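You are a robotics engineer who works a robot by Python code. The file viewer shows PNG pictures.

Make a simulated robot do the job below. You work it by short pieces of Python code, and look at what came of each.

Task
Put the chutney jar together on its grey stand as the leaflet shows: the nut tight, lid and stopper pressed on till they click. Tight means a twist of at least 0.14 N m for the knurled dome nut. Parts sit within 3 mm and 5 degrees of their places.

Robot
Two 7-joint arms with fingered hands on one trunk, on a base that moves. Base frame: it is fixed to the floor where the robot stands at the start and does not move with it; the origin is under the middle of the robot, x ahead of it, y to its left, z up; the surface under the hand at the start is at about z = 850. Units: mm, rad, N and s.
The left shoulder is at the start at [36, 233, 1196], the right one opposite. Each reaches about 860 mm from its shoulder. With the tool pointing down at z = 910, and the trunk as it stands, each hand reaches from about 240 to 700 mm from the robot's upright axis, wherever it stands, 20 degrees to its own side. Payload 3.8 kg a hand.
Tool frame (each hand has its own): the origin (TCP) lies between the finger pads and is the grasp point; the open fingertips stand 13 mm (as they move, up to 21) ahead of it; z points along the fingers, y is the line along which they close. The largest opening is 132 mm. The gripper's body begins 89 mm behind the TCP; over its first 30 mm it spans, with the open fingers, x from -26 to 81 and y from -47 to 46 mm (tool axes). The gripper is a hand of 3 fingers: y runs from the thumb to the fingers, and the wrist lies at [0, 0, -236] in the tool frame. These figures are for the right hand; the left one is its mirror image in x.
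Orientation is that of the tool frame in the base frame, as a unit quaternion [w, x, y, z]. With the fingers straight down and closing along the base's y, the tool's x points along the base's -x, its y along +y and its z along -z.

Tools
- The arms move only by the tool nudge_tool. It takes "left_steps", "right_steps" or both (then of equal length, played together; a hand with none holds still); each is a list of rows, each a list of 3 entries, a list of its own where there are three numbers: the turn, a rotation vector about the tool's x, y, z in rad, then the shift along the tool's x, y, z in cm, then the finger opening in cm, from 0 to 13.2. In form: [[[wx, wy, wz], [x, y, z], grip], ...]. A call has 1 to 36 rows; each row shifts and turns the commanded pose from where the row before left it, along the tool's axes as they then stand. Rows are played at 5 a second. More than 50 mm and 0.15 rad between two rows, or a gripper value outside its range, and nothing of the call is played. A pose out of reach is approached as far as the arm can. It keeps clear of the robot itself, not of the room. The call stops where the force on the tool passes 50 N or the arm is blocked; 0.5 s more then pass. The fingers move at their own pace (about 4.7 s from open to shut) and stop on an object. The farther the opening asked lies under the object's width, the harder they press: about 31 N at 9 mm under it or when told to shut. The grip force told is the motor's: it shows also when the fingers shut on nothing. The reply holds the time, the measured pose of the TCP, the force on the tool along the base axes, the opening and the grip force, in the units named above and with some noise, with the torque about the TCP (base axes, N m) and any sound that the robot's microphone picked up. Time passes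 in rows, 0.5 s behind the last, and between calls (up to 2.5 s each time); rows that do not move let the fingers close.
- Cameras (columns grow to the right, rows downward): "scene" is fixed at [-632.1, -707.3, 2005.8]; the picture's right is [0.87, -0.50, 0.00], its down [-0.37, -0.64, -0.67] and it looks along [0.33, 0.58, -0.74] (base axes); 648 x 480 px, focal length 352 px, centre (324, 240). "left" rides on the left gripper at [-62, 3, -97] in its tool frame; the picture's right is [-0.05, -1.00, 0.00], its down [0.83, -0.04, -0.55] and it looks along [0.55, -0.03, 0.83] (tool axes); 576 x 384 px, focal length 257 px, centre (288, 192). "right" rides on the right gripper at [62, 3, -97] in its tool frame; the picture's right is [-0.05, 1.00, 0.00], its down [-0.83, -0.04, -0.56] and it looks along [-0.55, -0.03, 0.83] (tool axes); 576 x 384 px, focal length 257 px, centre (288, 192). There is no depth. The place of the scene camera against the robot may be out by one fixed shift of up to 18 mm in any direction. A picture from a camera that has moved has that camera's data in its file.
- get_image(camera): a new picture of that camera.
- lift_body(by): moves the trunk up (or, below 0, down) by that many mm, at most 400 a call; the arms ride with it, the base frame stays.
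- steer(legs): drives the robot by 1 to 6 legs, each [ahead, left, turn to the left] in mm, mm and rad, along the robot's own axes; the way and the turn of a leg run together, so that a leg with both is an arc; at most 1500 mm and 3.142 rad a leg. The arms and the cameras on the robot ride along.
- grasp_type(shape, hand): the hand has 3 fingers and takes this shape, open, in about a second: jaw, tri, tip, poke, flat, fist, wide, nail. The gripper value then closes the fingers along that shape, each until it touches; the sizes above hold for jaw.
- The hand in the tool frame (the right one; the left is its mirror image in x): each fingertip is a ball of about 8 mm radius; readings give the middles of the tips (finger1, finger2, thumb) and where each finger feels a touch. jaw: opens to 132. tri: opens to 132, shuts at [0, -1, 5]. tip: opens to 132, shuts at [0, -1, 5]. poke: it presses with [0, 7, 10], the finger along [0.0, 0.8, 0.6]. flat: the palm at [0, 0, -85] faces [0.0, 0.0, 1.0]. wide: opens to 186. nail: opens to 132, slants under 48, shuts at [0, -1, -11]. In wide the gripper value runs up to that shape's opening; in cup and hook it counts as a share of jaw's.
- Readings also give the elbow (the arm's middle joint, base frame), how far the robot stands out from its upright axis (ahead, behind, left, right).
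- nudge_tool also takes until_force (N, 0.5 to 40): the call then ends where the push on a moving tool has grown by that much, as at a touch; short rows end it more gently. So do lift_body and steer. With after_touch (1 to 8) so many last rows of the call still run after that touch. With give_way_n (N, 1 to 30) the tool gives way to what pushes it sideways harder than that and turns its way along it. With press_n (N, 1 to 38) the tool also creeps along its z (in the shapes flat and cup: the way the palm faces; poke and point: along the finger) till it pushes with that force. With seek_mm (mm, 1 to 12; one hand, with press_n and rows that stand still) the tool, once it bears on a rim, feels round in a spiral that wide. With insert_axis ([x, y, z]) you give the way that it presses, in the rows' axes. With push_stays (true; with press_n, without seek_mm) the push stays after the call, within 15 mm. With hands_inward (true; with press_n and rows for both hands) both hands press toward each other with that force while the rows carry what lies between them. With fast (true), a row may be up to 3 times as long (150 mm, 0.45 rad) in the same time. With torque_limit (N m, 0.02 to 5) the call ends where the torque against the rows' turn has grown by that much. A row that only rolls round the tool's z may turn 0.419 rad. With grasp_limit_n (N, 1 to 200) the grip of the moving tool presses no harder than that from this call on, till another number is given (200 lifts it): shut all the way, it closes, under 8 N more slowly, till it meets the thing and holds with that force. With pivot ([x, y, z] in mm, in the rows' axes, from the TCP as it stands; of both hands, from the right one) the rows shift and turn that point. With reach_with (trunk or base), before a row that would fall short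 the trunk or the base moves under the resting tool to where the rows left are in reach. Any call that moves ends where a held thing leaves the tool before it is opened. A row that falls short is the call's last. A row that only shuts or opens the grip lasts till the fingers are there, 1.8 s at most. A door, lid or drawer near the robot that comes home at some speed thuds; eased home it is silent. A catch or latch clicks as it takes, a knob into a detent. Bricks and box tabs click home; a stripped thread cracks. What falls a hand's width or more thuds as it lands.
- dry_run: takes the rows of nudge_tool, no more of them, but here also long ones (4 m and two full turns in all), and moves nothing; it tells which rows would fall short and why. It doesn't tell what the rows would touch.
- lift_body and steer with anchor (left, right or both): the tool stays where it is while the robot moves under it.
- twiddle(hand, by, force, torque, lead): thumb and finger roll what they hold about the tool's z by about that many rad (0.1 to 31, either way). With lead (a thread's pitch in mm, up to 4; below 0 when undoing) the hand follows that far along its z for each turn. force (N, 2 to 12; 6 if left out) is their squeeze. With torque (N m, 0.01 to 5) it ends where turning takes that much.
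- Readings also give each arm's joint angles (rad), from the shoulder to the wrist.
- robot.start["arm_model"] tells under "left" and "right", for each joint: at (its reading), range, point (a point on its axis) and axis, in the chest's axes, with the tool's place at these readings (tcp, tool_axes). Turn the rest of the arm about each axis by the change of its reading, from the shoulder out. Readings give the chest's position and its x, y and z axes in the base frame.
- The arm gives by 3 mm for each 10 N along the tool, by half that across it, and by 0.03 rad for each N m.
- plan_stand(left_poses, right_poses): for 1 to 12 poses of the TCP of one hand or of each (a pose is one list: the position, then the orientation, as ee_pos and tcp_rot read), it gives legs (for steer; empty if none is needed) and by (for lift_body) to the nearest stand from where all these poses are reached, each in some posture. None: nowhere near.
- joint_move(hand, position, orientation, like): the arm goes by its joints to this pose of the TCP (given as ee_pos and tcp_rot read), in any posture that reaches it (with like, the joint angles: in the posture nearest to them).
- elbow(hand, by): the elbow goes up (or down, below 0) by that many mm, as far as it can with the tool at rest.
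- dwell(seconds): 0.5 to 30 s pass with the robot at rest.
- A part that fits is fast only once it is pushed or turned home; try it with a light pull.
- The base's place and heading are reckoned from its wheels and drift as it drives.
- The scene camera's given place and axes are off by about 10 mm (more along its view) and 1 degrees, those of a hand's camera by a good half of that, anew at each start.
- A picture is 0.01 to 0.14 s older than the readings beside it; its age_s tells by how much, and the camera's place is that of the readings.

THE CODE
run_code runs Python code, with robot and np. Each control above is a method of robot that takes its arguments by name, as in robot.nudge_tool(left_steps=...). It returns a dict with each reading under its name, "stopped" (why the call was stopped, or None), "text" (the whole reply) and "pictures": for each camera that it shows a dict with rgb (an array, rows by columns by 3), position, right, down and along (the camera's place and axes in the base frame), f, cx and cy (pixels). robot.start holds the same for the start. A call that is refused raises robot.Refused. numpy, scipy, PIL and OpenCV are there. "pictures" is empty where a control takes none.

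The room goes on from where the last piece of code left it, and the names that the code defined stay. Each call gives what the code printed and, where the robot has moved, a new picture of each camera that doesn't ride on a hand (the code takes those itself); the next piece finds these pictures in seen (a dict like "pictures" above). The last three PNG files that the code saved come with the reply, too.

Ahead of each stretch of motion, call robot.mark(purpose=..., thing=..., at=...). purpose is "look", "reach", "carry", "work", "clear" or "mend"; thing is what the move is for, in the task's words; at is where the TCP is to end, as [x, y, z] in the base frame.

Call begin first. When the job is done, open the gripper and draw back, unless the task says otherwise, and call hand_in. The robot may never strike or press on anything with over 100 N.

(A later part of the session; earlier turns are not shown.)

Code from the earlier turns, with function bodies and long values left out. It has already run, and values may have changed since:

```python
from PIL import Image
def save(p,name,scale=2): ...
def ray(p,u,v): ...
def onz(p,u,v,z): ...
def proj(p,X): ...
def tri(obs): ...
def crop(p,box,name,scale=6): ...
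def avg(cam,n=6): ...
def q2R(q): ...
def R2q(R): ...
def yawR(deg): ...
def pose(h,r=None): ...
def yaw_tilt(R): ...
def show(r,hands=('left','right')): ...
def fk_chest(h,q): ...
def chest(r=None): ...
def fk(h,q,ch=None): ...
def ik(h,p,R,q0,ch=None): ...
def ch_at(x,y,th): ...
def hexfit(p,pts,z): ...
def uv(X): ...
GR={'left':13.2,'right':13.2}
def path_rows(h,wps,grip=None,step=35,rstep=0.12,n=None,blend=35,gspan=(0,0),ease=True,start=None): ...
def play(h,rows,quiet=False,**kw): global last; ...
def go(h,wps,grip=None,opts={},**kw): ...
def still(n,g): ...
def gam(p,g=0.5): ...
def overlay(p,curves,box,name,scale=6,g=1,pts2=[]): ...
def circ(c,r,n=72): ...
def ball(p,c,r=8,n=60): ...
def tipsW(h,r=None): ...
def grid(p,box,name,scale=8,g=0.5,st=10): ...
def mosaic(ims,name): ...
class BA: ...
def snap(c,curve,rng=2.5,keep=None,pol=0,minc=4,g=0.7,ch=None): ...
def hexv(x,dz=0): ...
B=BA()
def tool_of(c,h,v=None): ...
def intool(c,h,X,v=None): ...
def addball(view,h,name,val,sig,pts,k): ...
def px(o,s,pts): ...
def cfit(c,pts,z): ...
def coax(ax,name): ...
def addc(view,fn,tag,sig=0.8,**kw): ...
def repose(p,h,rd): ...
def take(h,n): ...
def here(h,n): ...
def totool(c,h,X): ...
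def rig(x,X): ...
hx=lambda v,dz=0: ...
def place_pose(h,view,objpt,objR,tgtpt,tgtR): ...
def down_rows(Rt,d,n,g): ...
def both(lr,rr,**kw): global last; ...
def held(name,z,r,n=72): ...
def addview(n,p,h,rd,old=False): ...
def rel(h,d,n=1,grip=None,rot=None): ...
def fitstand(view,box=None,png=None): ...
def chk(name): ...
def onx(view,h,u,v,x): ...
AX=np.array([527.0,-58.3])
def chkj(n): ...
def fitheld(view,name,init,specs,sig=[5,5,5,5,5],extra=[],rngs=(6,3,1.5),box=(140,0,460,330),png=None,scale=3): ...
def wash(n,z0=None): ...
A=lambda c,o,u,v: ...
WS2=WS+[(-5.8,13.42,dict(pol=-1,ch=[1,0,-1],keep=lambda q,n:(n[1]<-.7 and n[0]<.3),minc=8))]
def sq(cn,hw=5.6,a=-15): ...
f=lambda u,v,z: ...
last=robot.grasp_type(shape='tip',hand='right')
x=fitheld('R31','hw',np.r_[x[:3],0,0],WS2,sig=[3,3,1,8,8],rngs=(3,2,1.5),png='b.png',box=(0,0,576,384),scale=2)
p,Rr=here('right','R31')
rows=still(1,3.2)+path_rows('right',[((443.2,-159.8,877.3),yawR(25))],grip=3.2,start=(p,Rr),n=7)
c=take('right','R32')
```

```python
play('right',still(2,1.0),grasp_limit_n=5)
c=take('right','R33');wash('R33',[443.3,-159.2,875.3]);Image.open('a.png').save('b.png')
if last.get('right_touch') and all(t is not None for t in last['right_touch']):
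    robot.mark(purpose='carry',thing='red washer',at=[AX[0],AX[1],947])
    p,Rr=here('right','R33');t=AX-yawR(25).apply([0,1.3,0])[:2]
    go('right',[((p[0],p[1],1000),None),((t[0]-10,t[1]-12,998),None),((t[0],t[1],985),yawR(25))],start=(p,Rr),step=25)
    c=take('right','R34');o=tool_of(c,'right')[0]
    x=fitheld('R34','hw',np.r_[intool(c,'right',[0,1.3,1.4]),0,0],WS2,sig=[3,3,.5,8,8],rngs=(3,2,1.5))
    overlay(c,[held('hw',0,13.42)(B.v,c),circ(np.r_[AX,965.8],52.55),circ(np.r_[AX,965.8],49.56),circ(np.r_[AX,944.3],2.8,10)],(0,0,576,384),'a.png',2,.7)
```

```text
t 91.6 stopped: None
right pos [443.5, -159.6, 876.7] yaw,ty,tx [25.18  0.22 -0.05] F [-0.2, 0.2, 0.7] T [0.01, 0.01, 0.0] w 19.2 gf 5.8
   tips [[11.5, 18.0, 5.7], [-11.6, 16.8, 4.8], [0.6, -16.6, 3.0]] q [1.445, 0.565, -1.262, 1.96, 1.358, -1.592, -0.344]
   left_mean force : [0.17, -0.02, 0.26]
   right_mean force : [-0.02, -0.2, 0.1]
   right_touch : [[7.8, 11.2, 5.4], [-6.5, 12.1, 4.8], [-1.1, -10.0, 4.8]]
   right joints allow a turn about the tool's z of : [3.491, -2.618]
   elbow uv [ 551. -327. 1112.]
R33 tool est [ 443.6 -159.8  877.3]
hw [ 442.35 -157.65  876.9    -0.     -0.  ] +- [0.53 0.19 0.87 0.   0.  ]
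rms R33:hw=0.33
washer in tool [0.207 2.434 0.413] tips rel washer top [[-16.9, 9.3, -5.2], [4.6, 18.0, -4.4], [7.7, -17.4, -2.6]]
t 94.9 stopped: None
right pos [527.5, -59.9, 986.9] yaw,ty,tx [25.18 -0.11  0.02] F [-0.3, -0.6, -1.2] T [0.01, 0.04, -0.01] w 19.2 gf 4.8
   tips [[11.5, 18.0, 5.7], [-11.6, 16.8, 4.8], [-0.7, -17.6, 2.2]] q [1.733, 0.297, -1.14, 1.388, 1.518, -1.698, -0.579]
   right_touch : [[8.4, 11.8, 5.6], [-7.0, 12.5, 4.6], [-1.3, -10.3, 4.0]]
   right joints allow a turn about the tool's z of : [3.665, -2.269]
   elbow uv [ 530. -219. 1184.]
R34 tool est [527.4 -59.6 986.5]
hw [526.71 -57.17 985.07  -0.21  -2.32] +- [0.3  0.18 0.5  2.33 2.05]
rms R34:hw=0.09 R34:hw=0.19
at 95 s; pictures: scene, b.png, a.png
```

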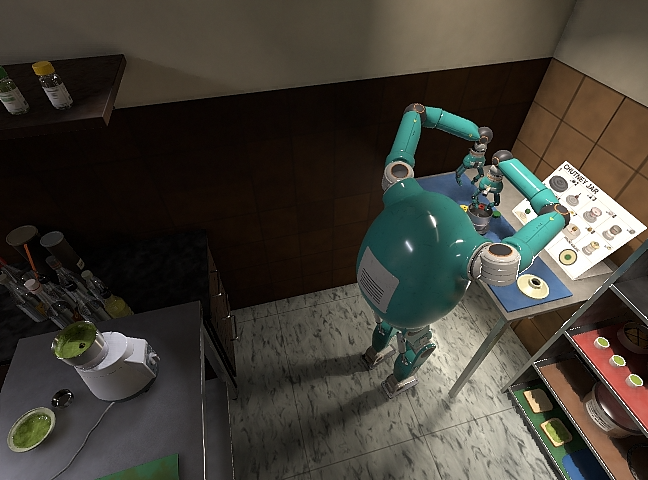

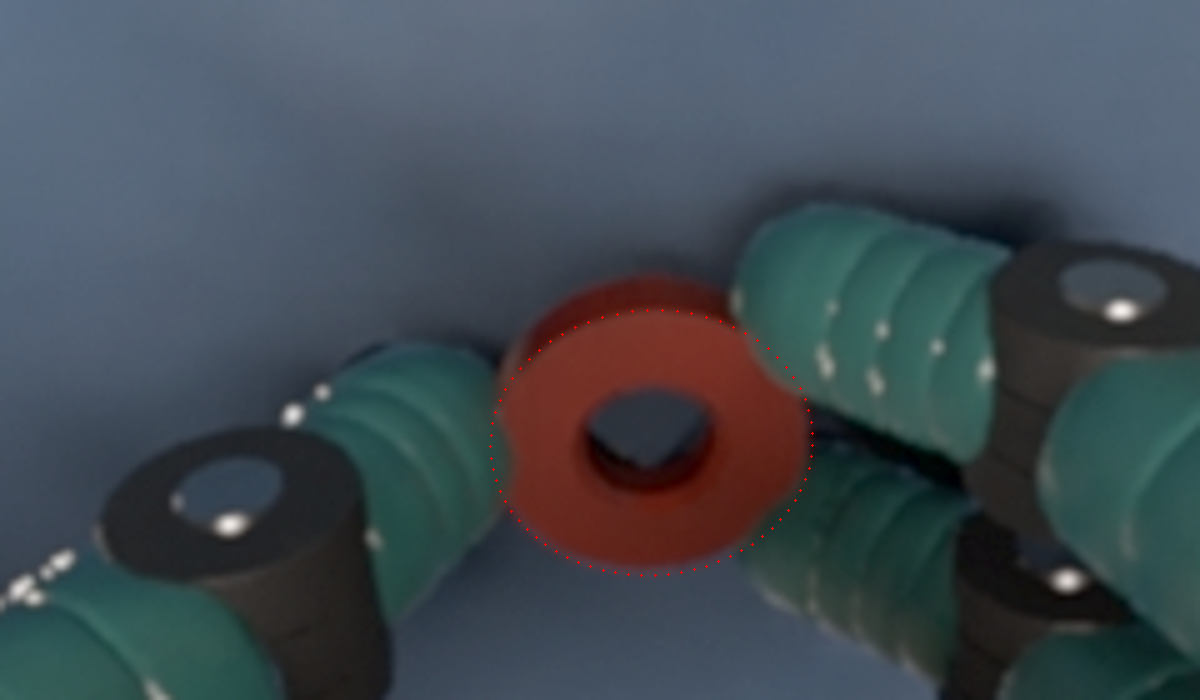

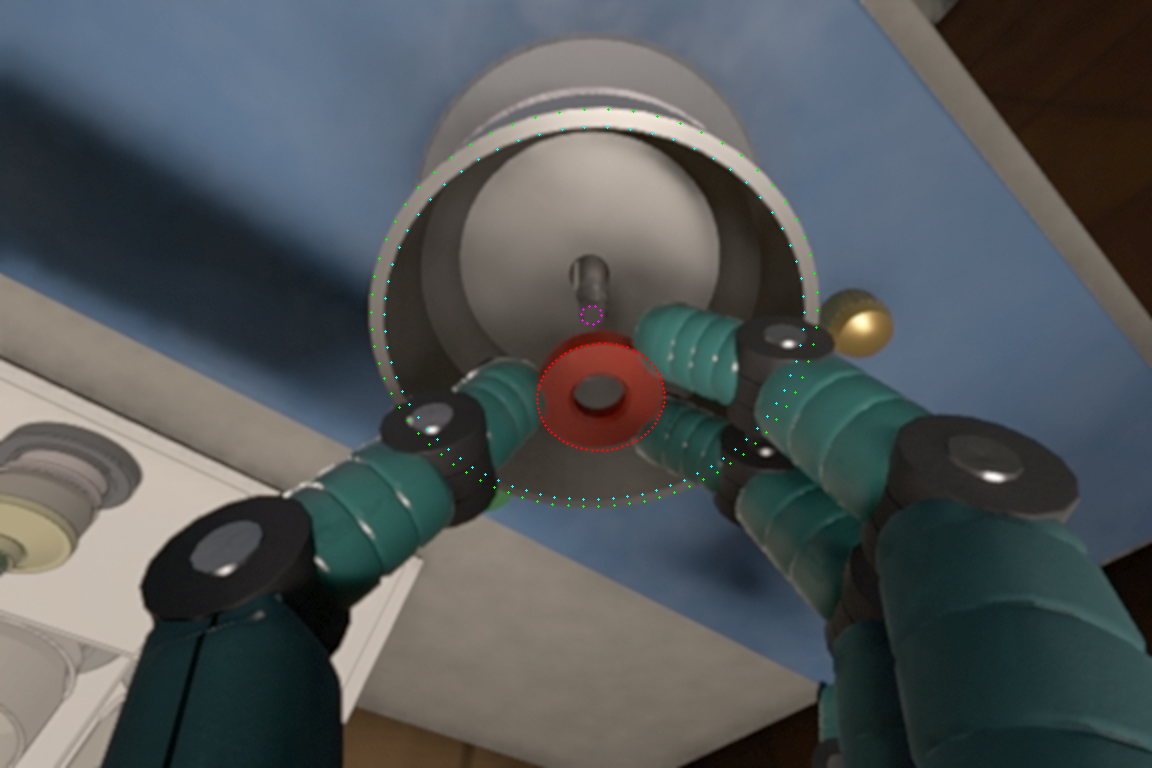

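```python
RS=[(0,52.55,dict(pol=-1,ch=[1,0,-.5],keep=lambda q,n:-.6<n[1]<.05)),(0,49.56,dict(pol=1,keep=lambda q,n:n[1]<.05))]
j=fitheld('R34','rim',np.r_[AX,965.8,0,0],RS,sig=[3,3,3,1e-3,1e-3],rngs=(3,1.5))
c=B.cam('R34');overlay(c,[circ(np.r_[AX,944.3],2.8,10)],(265,120,335,230),'a.png',8,.6)
cl=take('left','L24');overlay(cl,[held('hw',0,13.42)(B.v,c),circ(j[:3],52.55),circ(np.r_[AX,944.3],2.8,10)],(240,270,410,384),'b.png',6,.6)
```

```text
rim [527.01 -58.37 966.77  -0.     0.  ] +- [0.06 0.06 0.22 0.   0.  ]
rms R34:rim=0.42 R34:rim=0.27
L24 tool est [598.   98.8 985.2]
at 95 s; pictures: a.png, b.png
```

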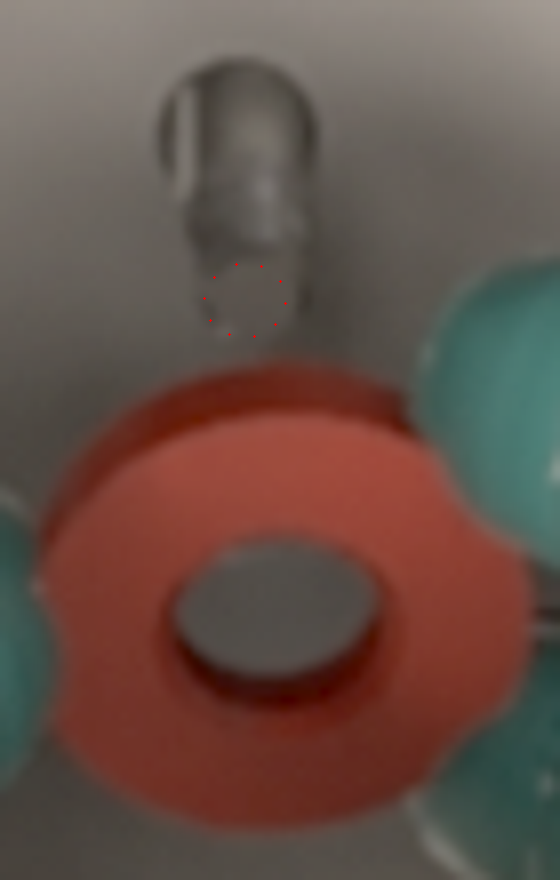

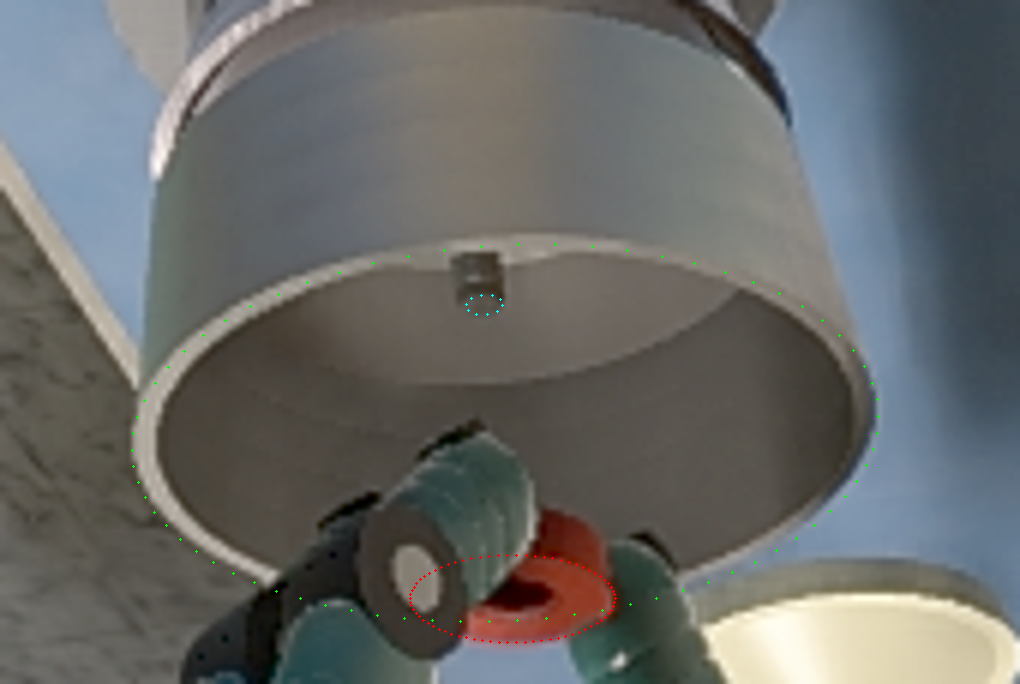

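```python
play('right',rel('right',[0.1,-1.1,-10],2)+rel('right',[0,0,-22],5),until_force=2.5)
def chkw(n):
    c=take('right',n);o=tool_of(c,'right')[0]
    x=fitheld(n,'hw',np.r_[intool(c,'right',[0,2.4,1.4]),0,0],WS2,sig=[3,3,.5,8,8],rngs=(3,2,1.5))
    j=fitheld(n,'rim',np.r_[AX,966.5,0,0],[(0,52.55,dict(pol=-1,ch=[1,0,-.5],keep=lambda q,n:-.75<n[1]<-.1)),(0,49.56,dict(pol=1,keep=lambda q,n:n[1]<-.1))],sig=[3,3,3,1e-3,1e-3],rngs=(4,1.5))
    print('washer-rim',x[:3]-j[:3])
    overlay(c,[held('hw',0,13.42)(B.v,c),circ(j[:3],49.56),circ(j[:3]+[0,0,-22],2.8,10)],(120,40,480,330),'a.png',3,.7)
    cl=take('left','Lx');overlay(cl,[circ(np.r_[AX,944.3],2.8,10)],(240,270,410,384),'b.png',6,.6)
chkw('R35')
```

```text
t 96.8 stopped: None
right pos [528.1, -61.6, 954.1] yaw,ty,tx [25.18 -0.22  0.05] F [-0.5, 0.2, 0.2] T [0.02, 0.01, -0.01] w 19.1 gf 4.7
   tips [[11.5, 18.0, 5.7], [-11.8, 16.1, 4.9], [0.1, -17.7, 4.5]] q [1.681, 0.291, -1.171, 1.403, 1.475, -1.658, -0.578]
   right_touch : [[7.9, 10.8, 4.6], [-6.5, 12.5, 5.0], [-0.5, -11.3, 4.7]]
   right joints allow a turn about the tool's z of : [3.665, -2.443]
   elbow uv [ 532. -222. 1166.]
R35 tool est [527.8 -61.1 954.2]
hw [527.56 -59.01 952.8    1.57  -1.93] +- [0.3  0.18 0.5  2.27 2.03]
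rms R35:hw=0.16 R35:hw=0.37
rim [527.7  -58.04 966.08   0.    -0.  ] +- [0.04 0.05 0.17 0.   0.  ]
rms R35:rim=0.47 R35:rim=0.37
washer-rim [ -0.142  -0.974 -13.274]
Lx tool est [598.   98.9 985.2]
at 97 s; pictures: scene, a.png, b.png
```

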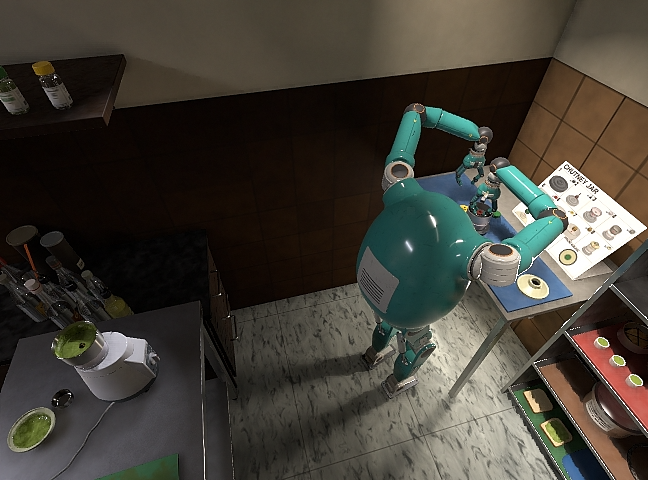

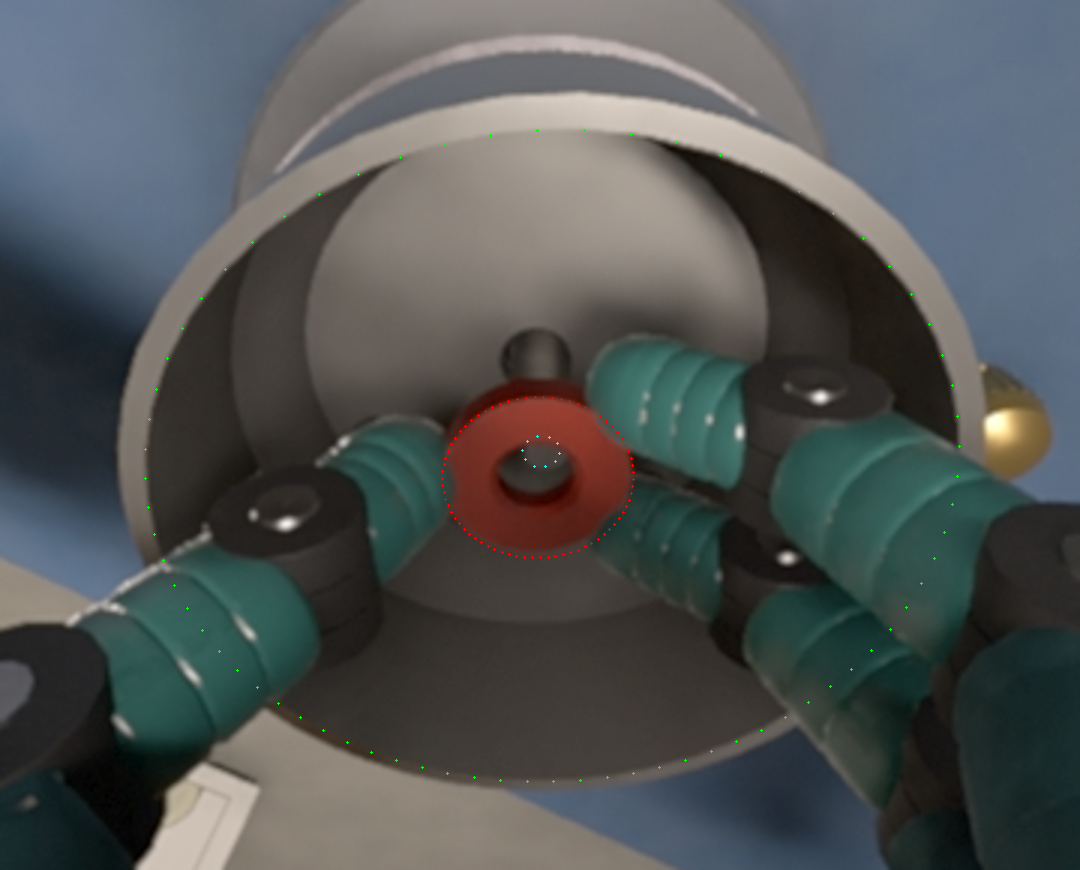

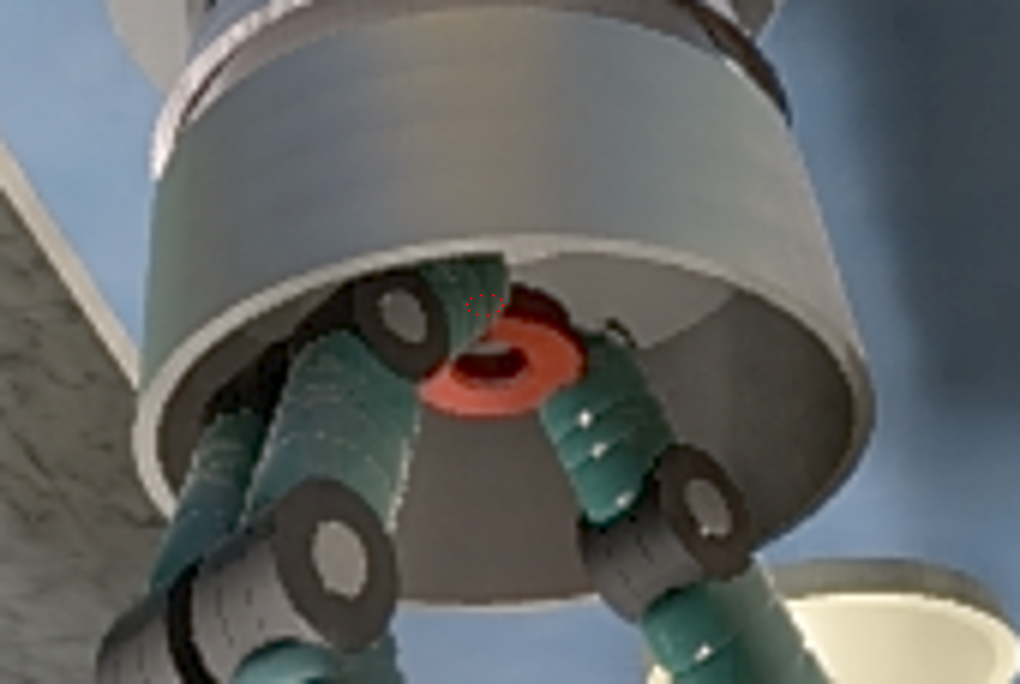

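```python
play('right',rel('right',[-0.2,0.9,-1],1)+rel('right',[0,0,-6.5],4),until_force=2)
chkw('R36');grid(B.cam('R36'),(260,150,340,235),'c.png',9,.6)
```

```text
t 98.3 stopped: None
right pos [527.8, -60.1, 946.0] yaw,ty,tx [25.18 -0.22  0.05] F [0.3, 0.2, -0.2] T [-0.02, -0.02, -0.03] w 19.0 gf 5.1
   tips [[12.0, 15.4, 4.9], [-11.8, 16.1, 4.9], [0.1, -17.7, 4.5]] q [1.681, 0.288, -1.197, 1.396, 1.48, -1.632, -0.578]
   right_touch : [[7.6, 11.3, 5.3], [-6.2, 11.2, 5.0], [-1.3, -10.9, 3.7]]
   right joints allow a turn about the tool's z of : [3.665, -2.443]
   elbow uv [ 533. -219. 1165.]
R36 tool est [527.3 -59.7 946.4]
hw [527.   -57.54 944.98   3.02   0.14] +- [0.3  0.19 0.5  2.23 2.02]
rms R36:hw=0.07 R36:hw=0.35
rim [527.52 -58.44 965.95  -0.    -0.  ] +- [0.04 0.05 0.16 0.   0.  ]
rms R36:rim=0.35 R36:rim=0.36
washer-rim [ -0.516   0.898 -20.966]
Lx tool est [598.   98.9 984.9]
at 98 s; pictures: scene, a.png, b.png, c.png
```

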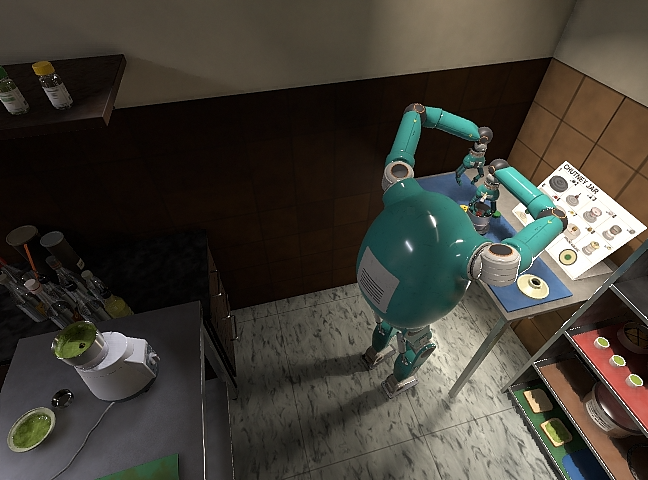

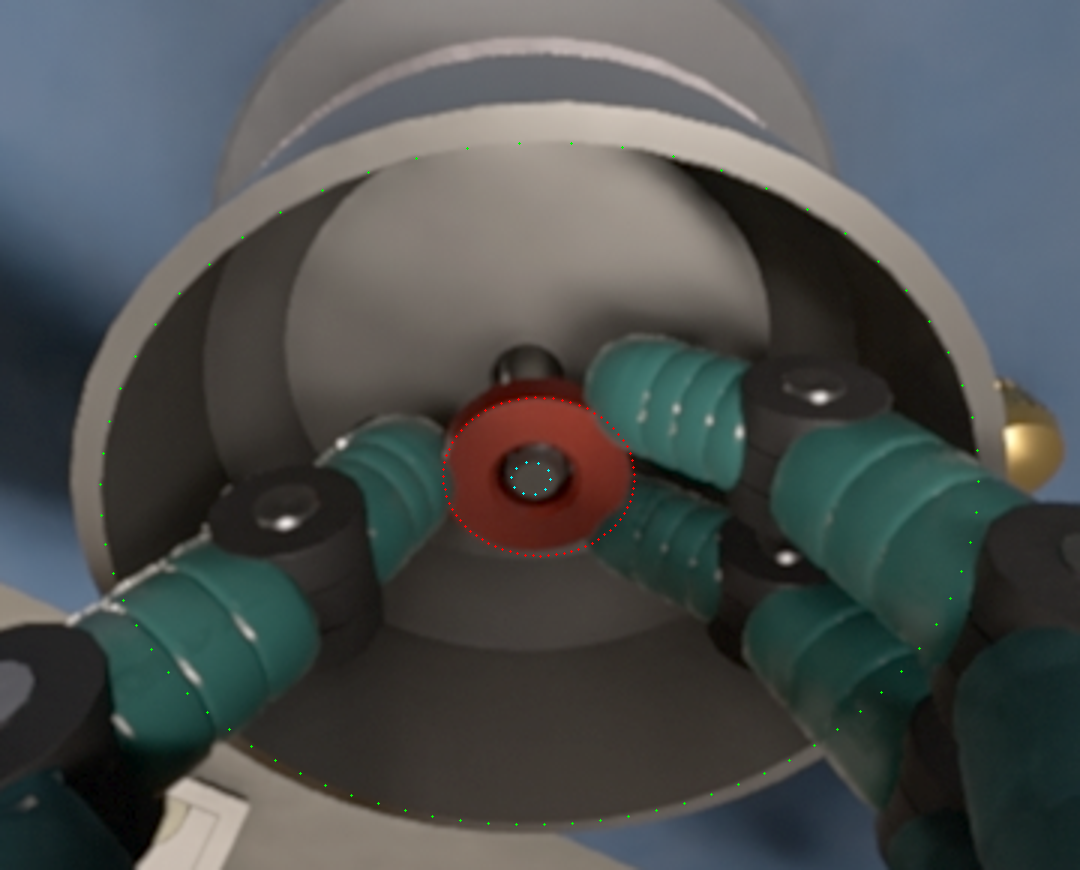

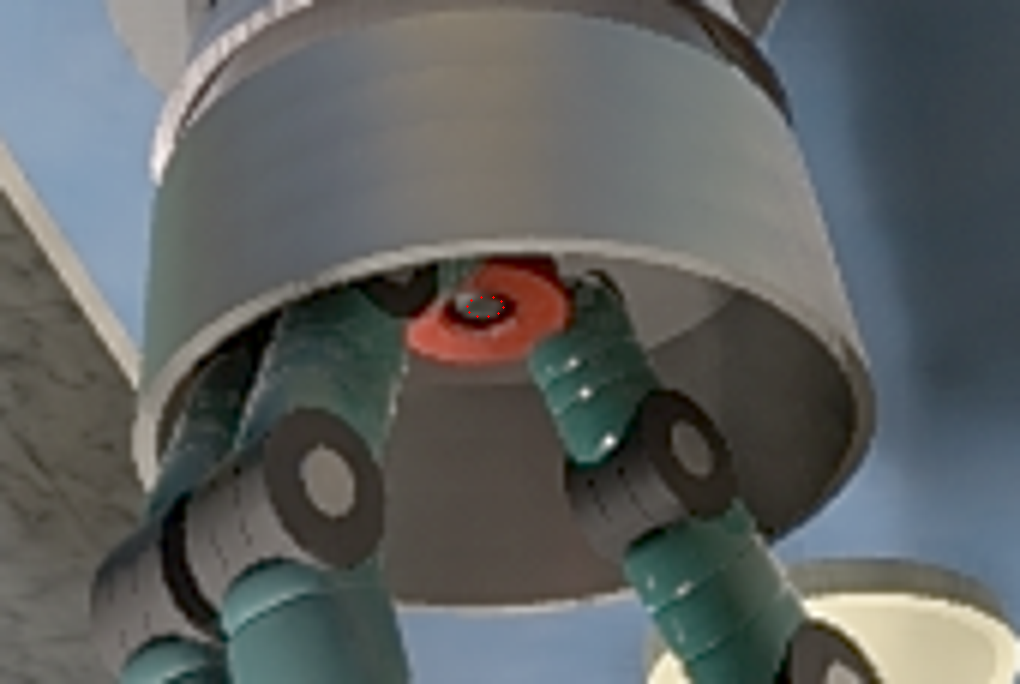

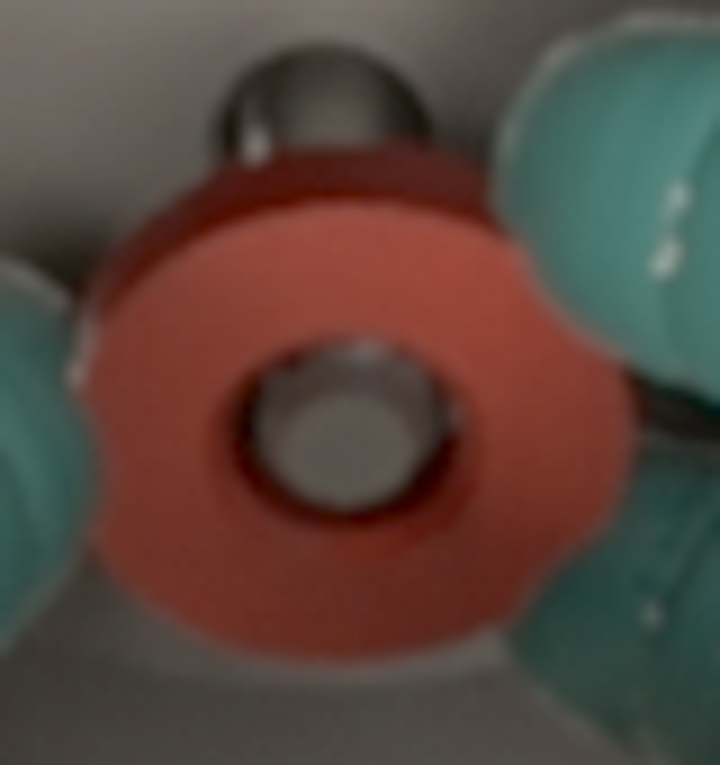

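```python
robot.mark(purpose='clear',thing='red washer',at=[527,-60,1000])
play('right',still(2,2.5))
c=take('right','R37');overlay(c,[circ(np.r_[AX+[.5,0],919.5],13.4,24)],(120,40,480,330),'a.png',3,.7)
```

```text
t 99.4 stopped: None
right pos [527.8, -60.3, 946.1] yaw,ty,tx [25.18 -0.22  0.05] F [0.3, -0.2, 0.2] T [-0.02, 0.0, -0.01] w 23.9 gf 0.1
   tips [[11.8, 20.2, 4.2], [-11.9, 20.4, 4.6], [0.2, -21.4, 3.3]] q [1.681, 0.29, -1.197, 1.396, 1.478, -1.632, -0.578]
   left_mean force : [0.14, 0.22, -0.12]
   right_mean force : [-0.01, 0.11, 0.01]
   right joints allow a turn about the tool's z of : [3.665, -2.443]
   elbow uv [ 533. -219. 1165.]
R37 tool est [527.6 -60.1 946.4]
at 99 s; pictures: scene, a.png
```

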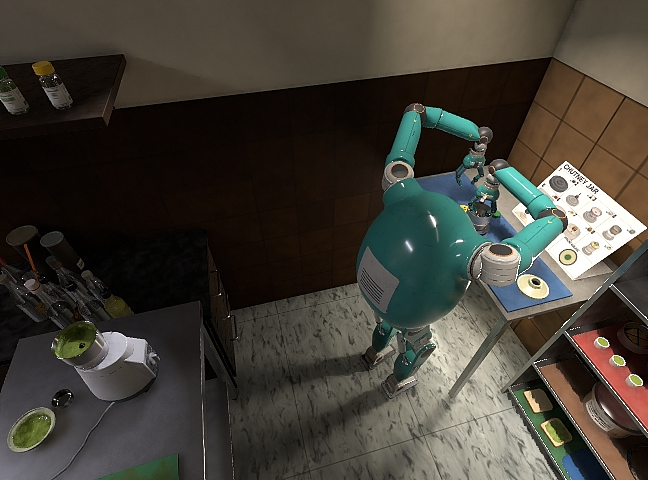

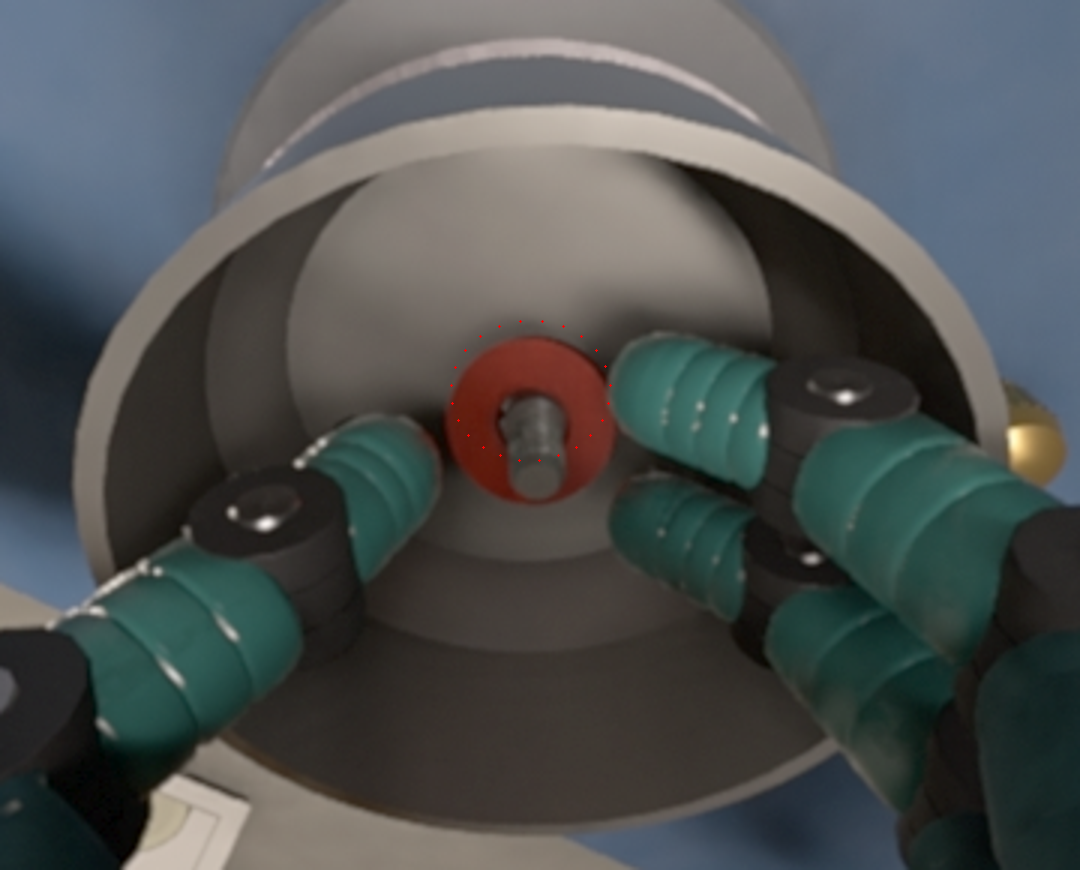

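```python
c=take('right','R38')
WS3=[(0,13.42,dict(pol=-1,ch=[1,-.5,-.5],keep=lambda q,n:n[0]<.85 and n[1]<.93,minc=8))]
x=fitheld('R38','hw',np.r_[AX+[0,0],930,8,-16],WS3,sig=[1.5,1.5,5,20,20],rngs=(4,2,1.5),png='a.png',box=(255,135,340,220),scale=10)
cl=take('left','Lx');overlay(cl,[circ(np.r_[AX,944.3],2.8,10)],(240,270,410,384),'b.png',6,.6)
c4=B.cam('L4');b=B.v['bolt']
overlay(c4,[circ(b[:3]+[0,0,z],r,24) for z,r in [(0,5),(29,5),(30,4),(42.5,4),(44.6,2.8)]],(280,215,335,290),'c.png',12,.6)
```

```text
R38 tool est [527.6 -60.1 946.4]
hw [526.77 -58.61 930.26   6.82 -14.34] +- [0.45 0.18 0.88 2.06 2.78]
rms R38:hw=0.28
Lx tool est [598.   98.9 985.2]
at 99 s; pictures: a.png, b.png, c.png
```

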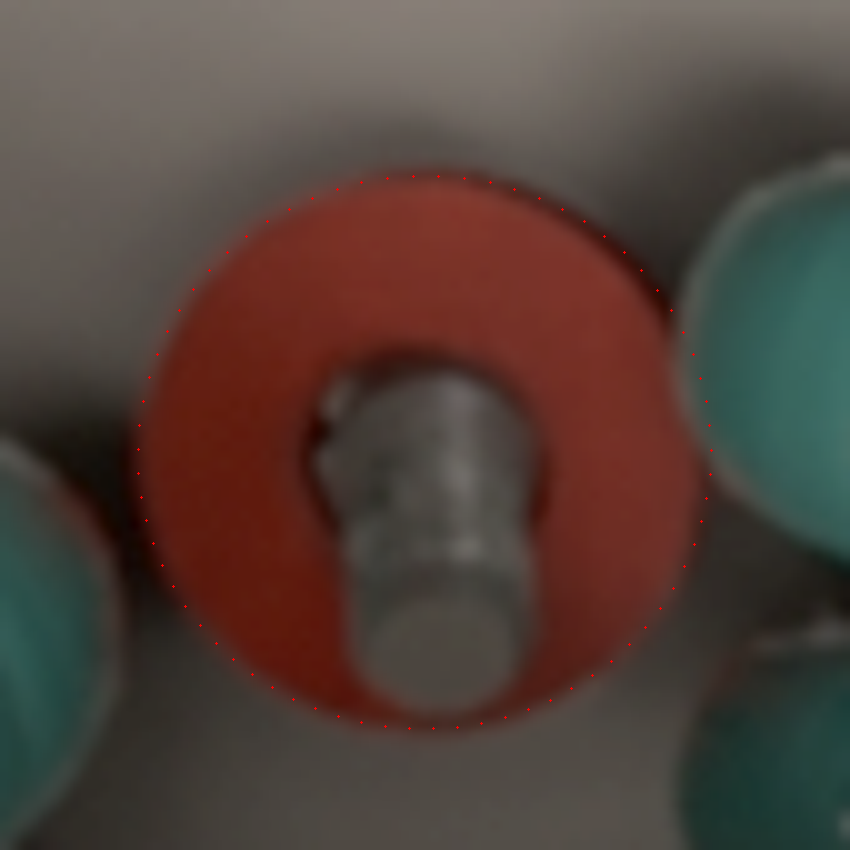

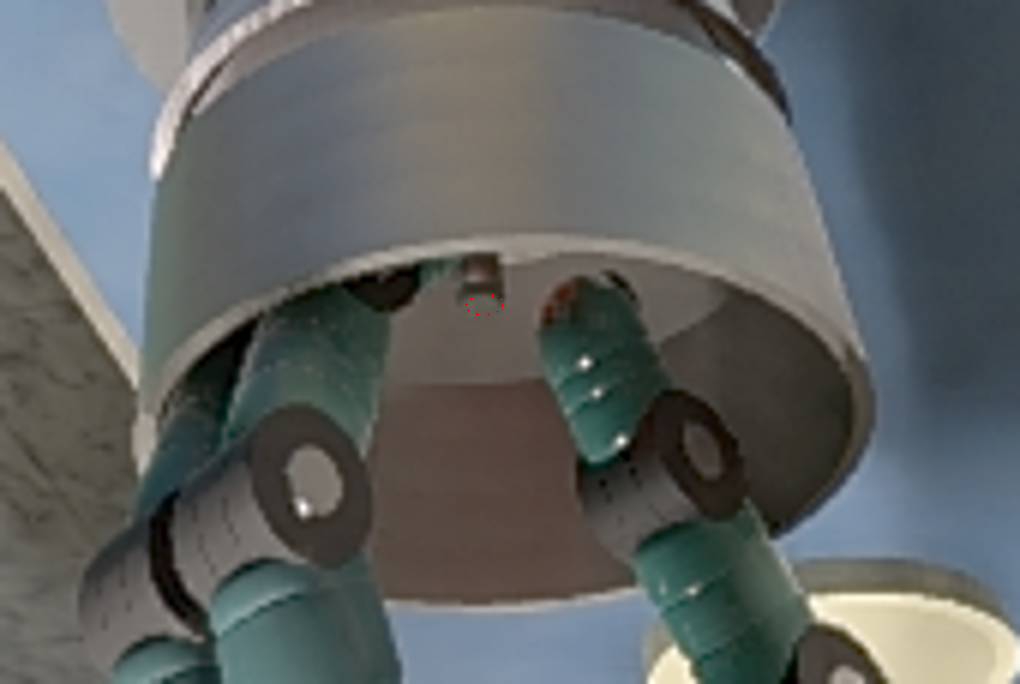

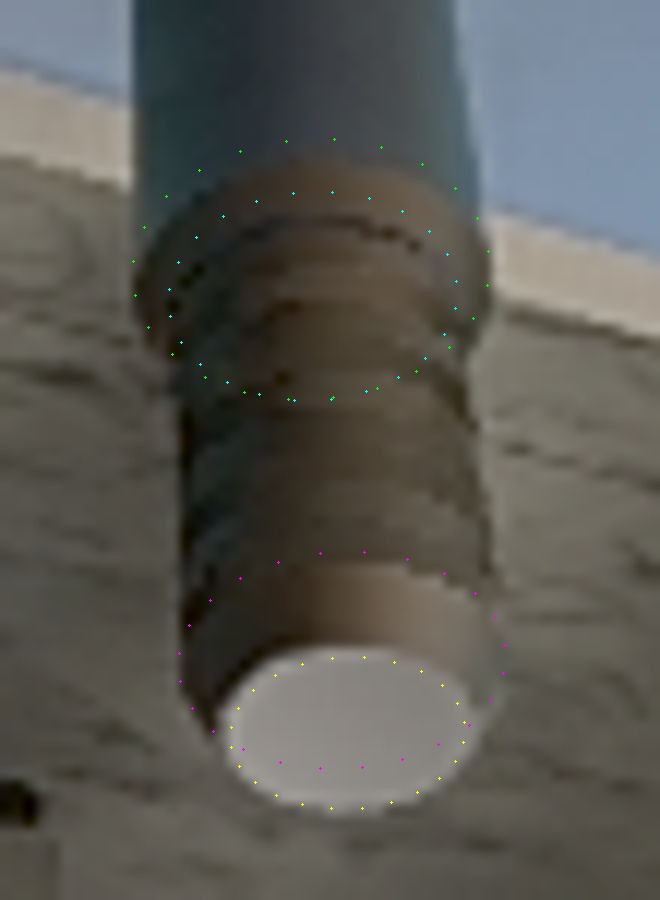

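```python
robot.mark(purpose='mend',thing='red washer',at=[527,-62,942])
rows=[[[0,0,0],[0.15,-0.25,-0.35],2.5]]+still(1,0.9)+[[[0,0,0],[0,0,0.15],0.9] for i in range(5)]
play('right',rows,until_force=2.5)
c=take('right','R39');overlay(c,[circ(np.r_[AX+[.5,0],919.5],13.4,24)],(120,40,480,330),'a.png',3,.7)
```

```text
t 101.9 stopped: None
right pos [527.1, -63.5, 942.5] yaw,ty,tx [25.18 -0.22  0.05] F [0.2, 1.0, 0.1] T [0.01, 0.0, -0.01] w 9.0 gf 0.0
   tips [[12.5, 12.4, 5.5], [-12.2, 13.3, 5.0], [0.3, -14.5, 3.4]] q [1.67, 0.295, -1.201, 1.407, 1.473, -1.628, -0.578]
   right_touch : [None, [-8.1, 11.1, 12.3], None]
   right joints allow a turn about the tool's z of : [3.665, -2.443]
   elbow uv [ 533. -224. 1162.]
R39 tool est [526.6 -62.8 942.2]
at 102 s; pictures: scene, a.png
```

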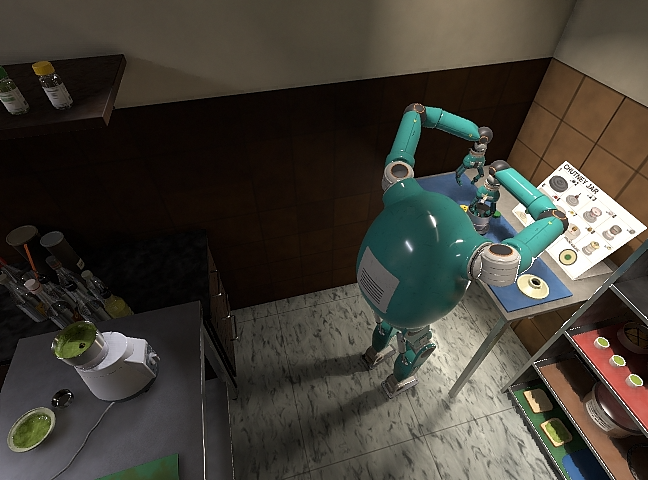

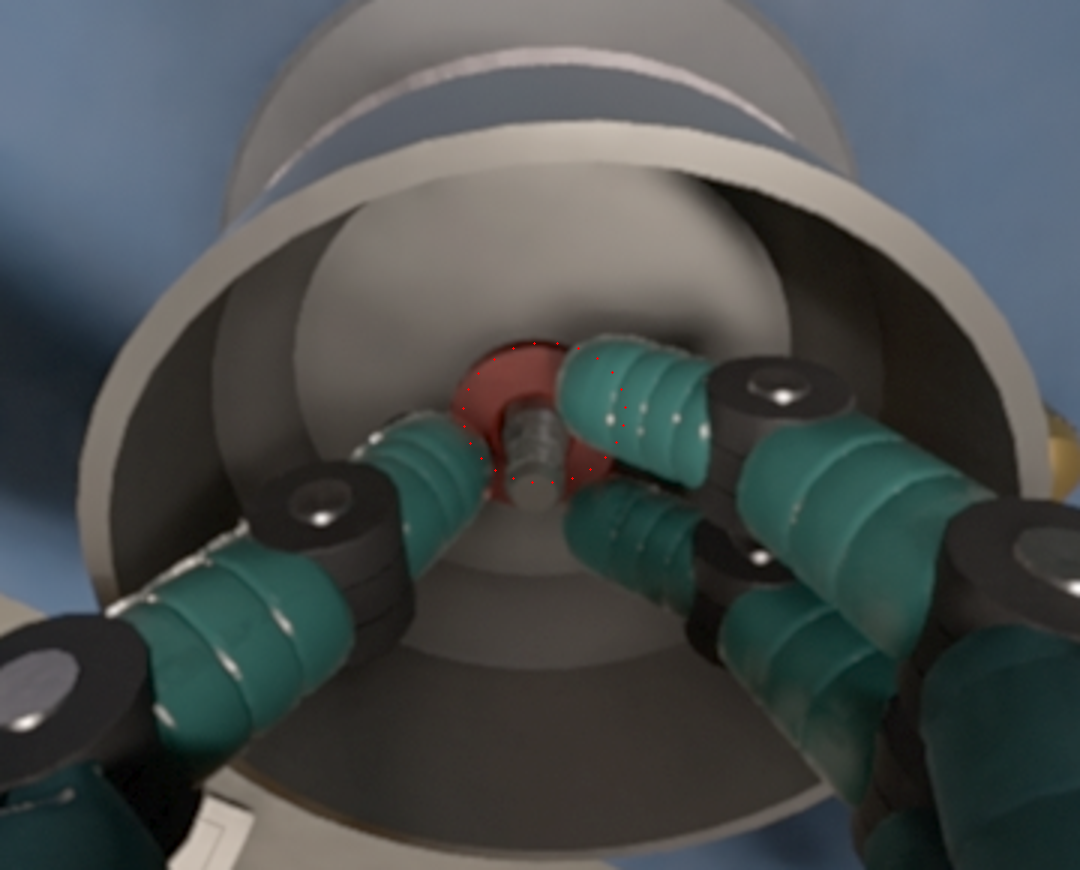

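```python
c=take('right','R40')
WS4=[(0,13.42,dict(pol=-1,ch=[1,0,0],keep=lambda q,n:n[1]<-.2 and n[0]<.25,minc=6)),(0,13.42,dict(pol=-1,ch=[1,-.5,-.5],keep=lambda q,n:(n[1]>.75 and abs(n[0])>.3),minc=5))]
x=fitheld('R40','hw',np.r_[AX+[0,0],926,4,-8],WS4,sig=[1,1,5,20,20],rngs=(4,2,1.5),png='a.png',box=(255,135,340,220),scale=10)
```

```text
R40 tool est [526.6 -62.8 942.2]
hw [527.69 -60.49 924.78  -0.22 -13.24] +- [0.82 0.3  1.46 2.45 2.7 ]
rms R40:hw=0.14 R40:hw=0.24
at 102 s; pictures: a.png
```

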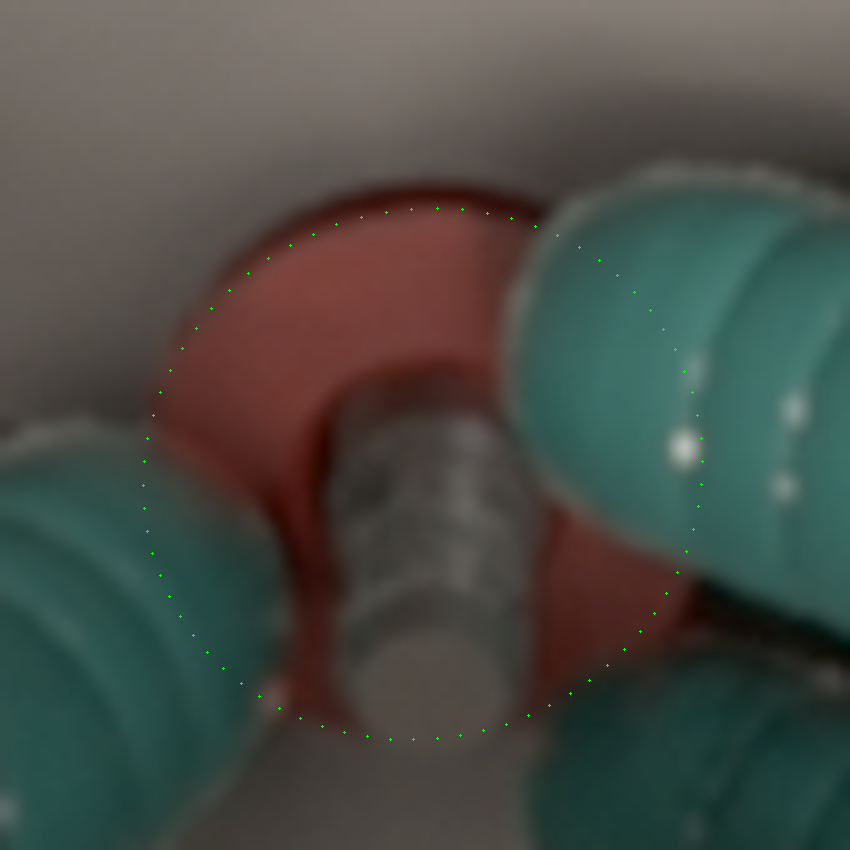

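```python
play('right',[[[0,0,0],[-0.08,0.12,-0.3],1.3],[[0,0,0],[-0.07,0.12,-0.9],1.6],[[0,0,0],[0,0,-0.8],2.0]])
c=take('right','R41');overlay(c,[circ(np.r_[AX+[.5,0],919.5],13.4,24)],(120,40,480,330),'a.png',3,.7)
```

```text
t 103.0 stopped: None
right pos [526.1, -60.7, 963.5] yaw,ty,tx [25.18 -0.22  0.05] F [-0.3, -0.7, -0.8] T [0.01, 0.0, -0.01] w 19.2 gf 0.1
   tips [[12.4, 18.5, 4.4], [-11.7, 17.8, 6.0], [-0.2, -19.1, 4.1]] q [1.703, 0.295, -1.173, 1.4, 1.497, -1.66, -0.576]
   right joints allow a turn about the tool's z of : [3.665, -2.443]
   elbow uv [ 530. -219. 1176.]
R41 tool est [526.6 -60.2 963.6]
at 103 s; pictures: scene, a.png
```

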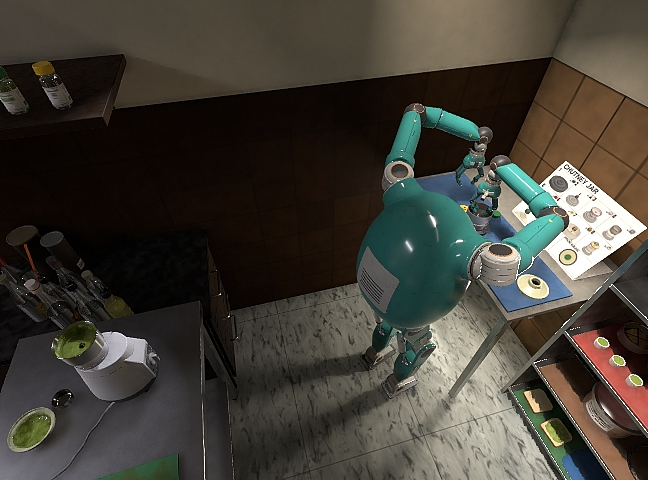

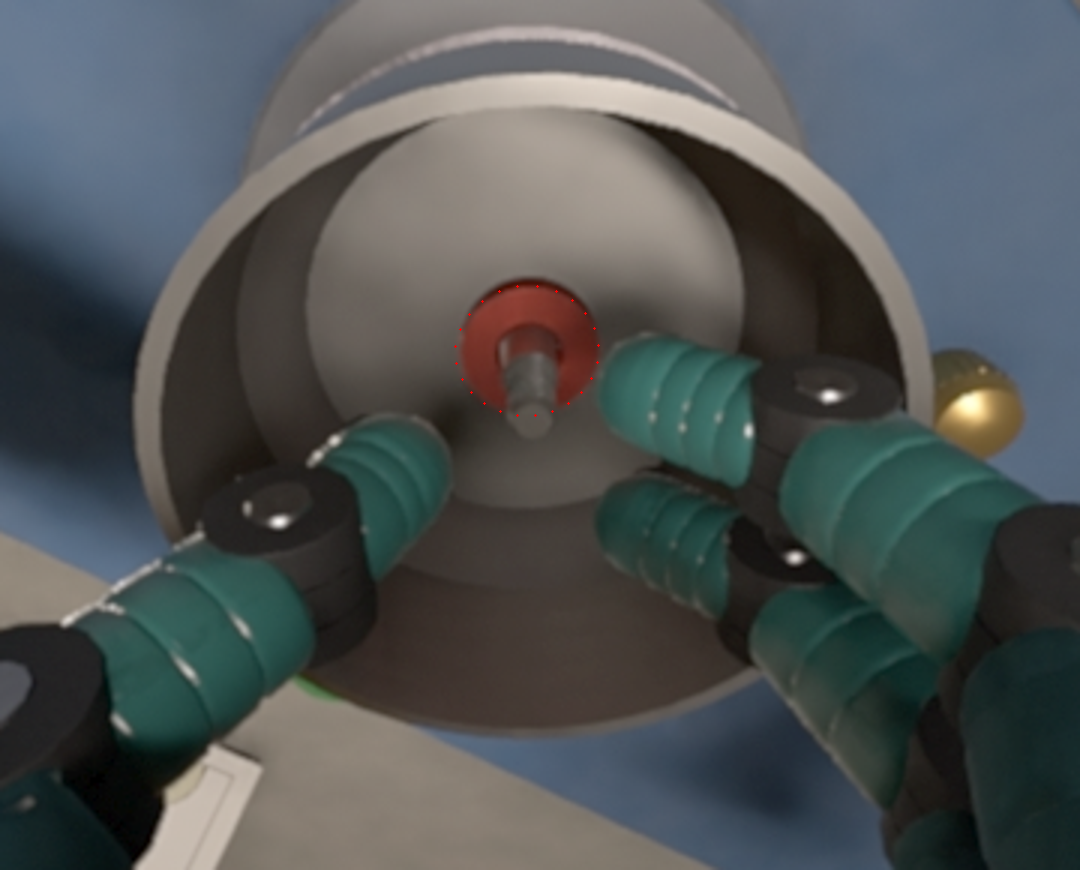

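```python
B.obs=[]
B.par('lid',[470,-415]);B.par('lb',[876,56]);B.par('ln',[905,20]);B.par('lni',[15]);B.par('lbi',[50])
r1=lambda pts:[(576-u/2,384-v/2) for u,v in pts]
B.cv('R1',coax('lid','lb'),r1([(618,525),(700,443),(804,540),(722,624),(645,585),(775,475)]),.7,'lb')
B.cv('R13',coax('lid','lb'),px((0,0),2,[(215,151),(100,124),(0,57),(320,108),(366,20)]),.7,'lb')
B.cv('R0',coax('lid','lb'),px((85,160),8,[(10,160),(60,40),(500,505),(630,420),(60,310)]),.7,'lb')
B.cv('R4',coax('lid','lb'),px((0,0),2,[(110,415),(185,375),(10,392),(197,330),(100,185)]),.7,'lb')
B.cv('R1',coax('lid','ln'),r1([(679,505),(715,472),(758,510),(725,549)]),.7,'ln')
B.cv('R1',lambda v,c:circ(np.r_[v['lid'],v['ln'][0]],v['lni'][0]),r1([(691,508),(748,512),(722,537)]),.7,'ln')
fr=['lid','lb','ln','lni'];B.solve(free=fr,verbose=False)
for vw in ['R1','R13']: addc(vw,coax('lid','lb'),'lb',1,rng=2,pol=-1)
B.solve(free=fr)
l=B.v['lid'];cs=[coax('lid','lb')(B.v,0),coax('lid','ln')(B.v,0),circ(np.r_[l,862.3],B.v['lb'][1]),circ(np.r_[l,B.v['ln'][0]],B.v['lni'][0])]
overlay(B.cam('R1'),cs,(160,60,280,175),'a.png',7,.8)
overlay(B.cam('R4'),cs,(0,45,130,220),'b.png',5,.8)
y=B.v['yh'];overlay(B.cam('L8'),[circ(y,11,24),circ(y,5.5,24),circ(np.r_[y[:2],865.6],11,24),circ(np.r_[y[:2],865.6],27.25)],(0,10,140,150),'c.png',6,.8)
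```

```text
lid [ 468.57 -415.45] +- [0.13 0.24]
lb [873.59  57.31] +- [0.4 0.1]
ln [900.35  23.11] +- [1.22 0.46]
lni [16.34] +- [0.49]
rms R1:lb=0.47 R13:lb=0.57 R0:lb=0.57 R4:lb=0.73 R1:ln=0.61 R1:ln=0.35 R1:lb=0.15 R13:lb=0.32
at 103 s; pictures: a.png, b.png, c.png
```

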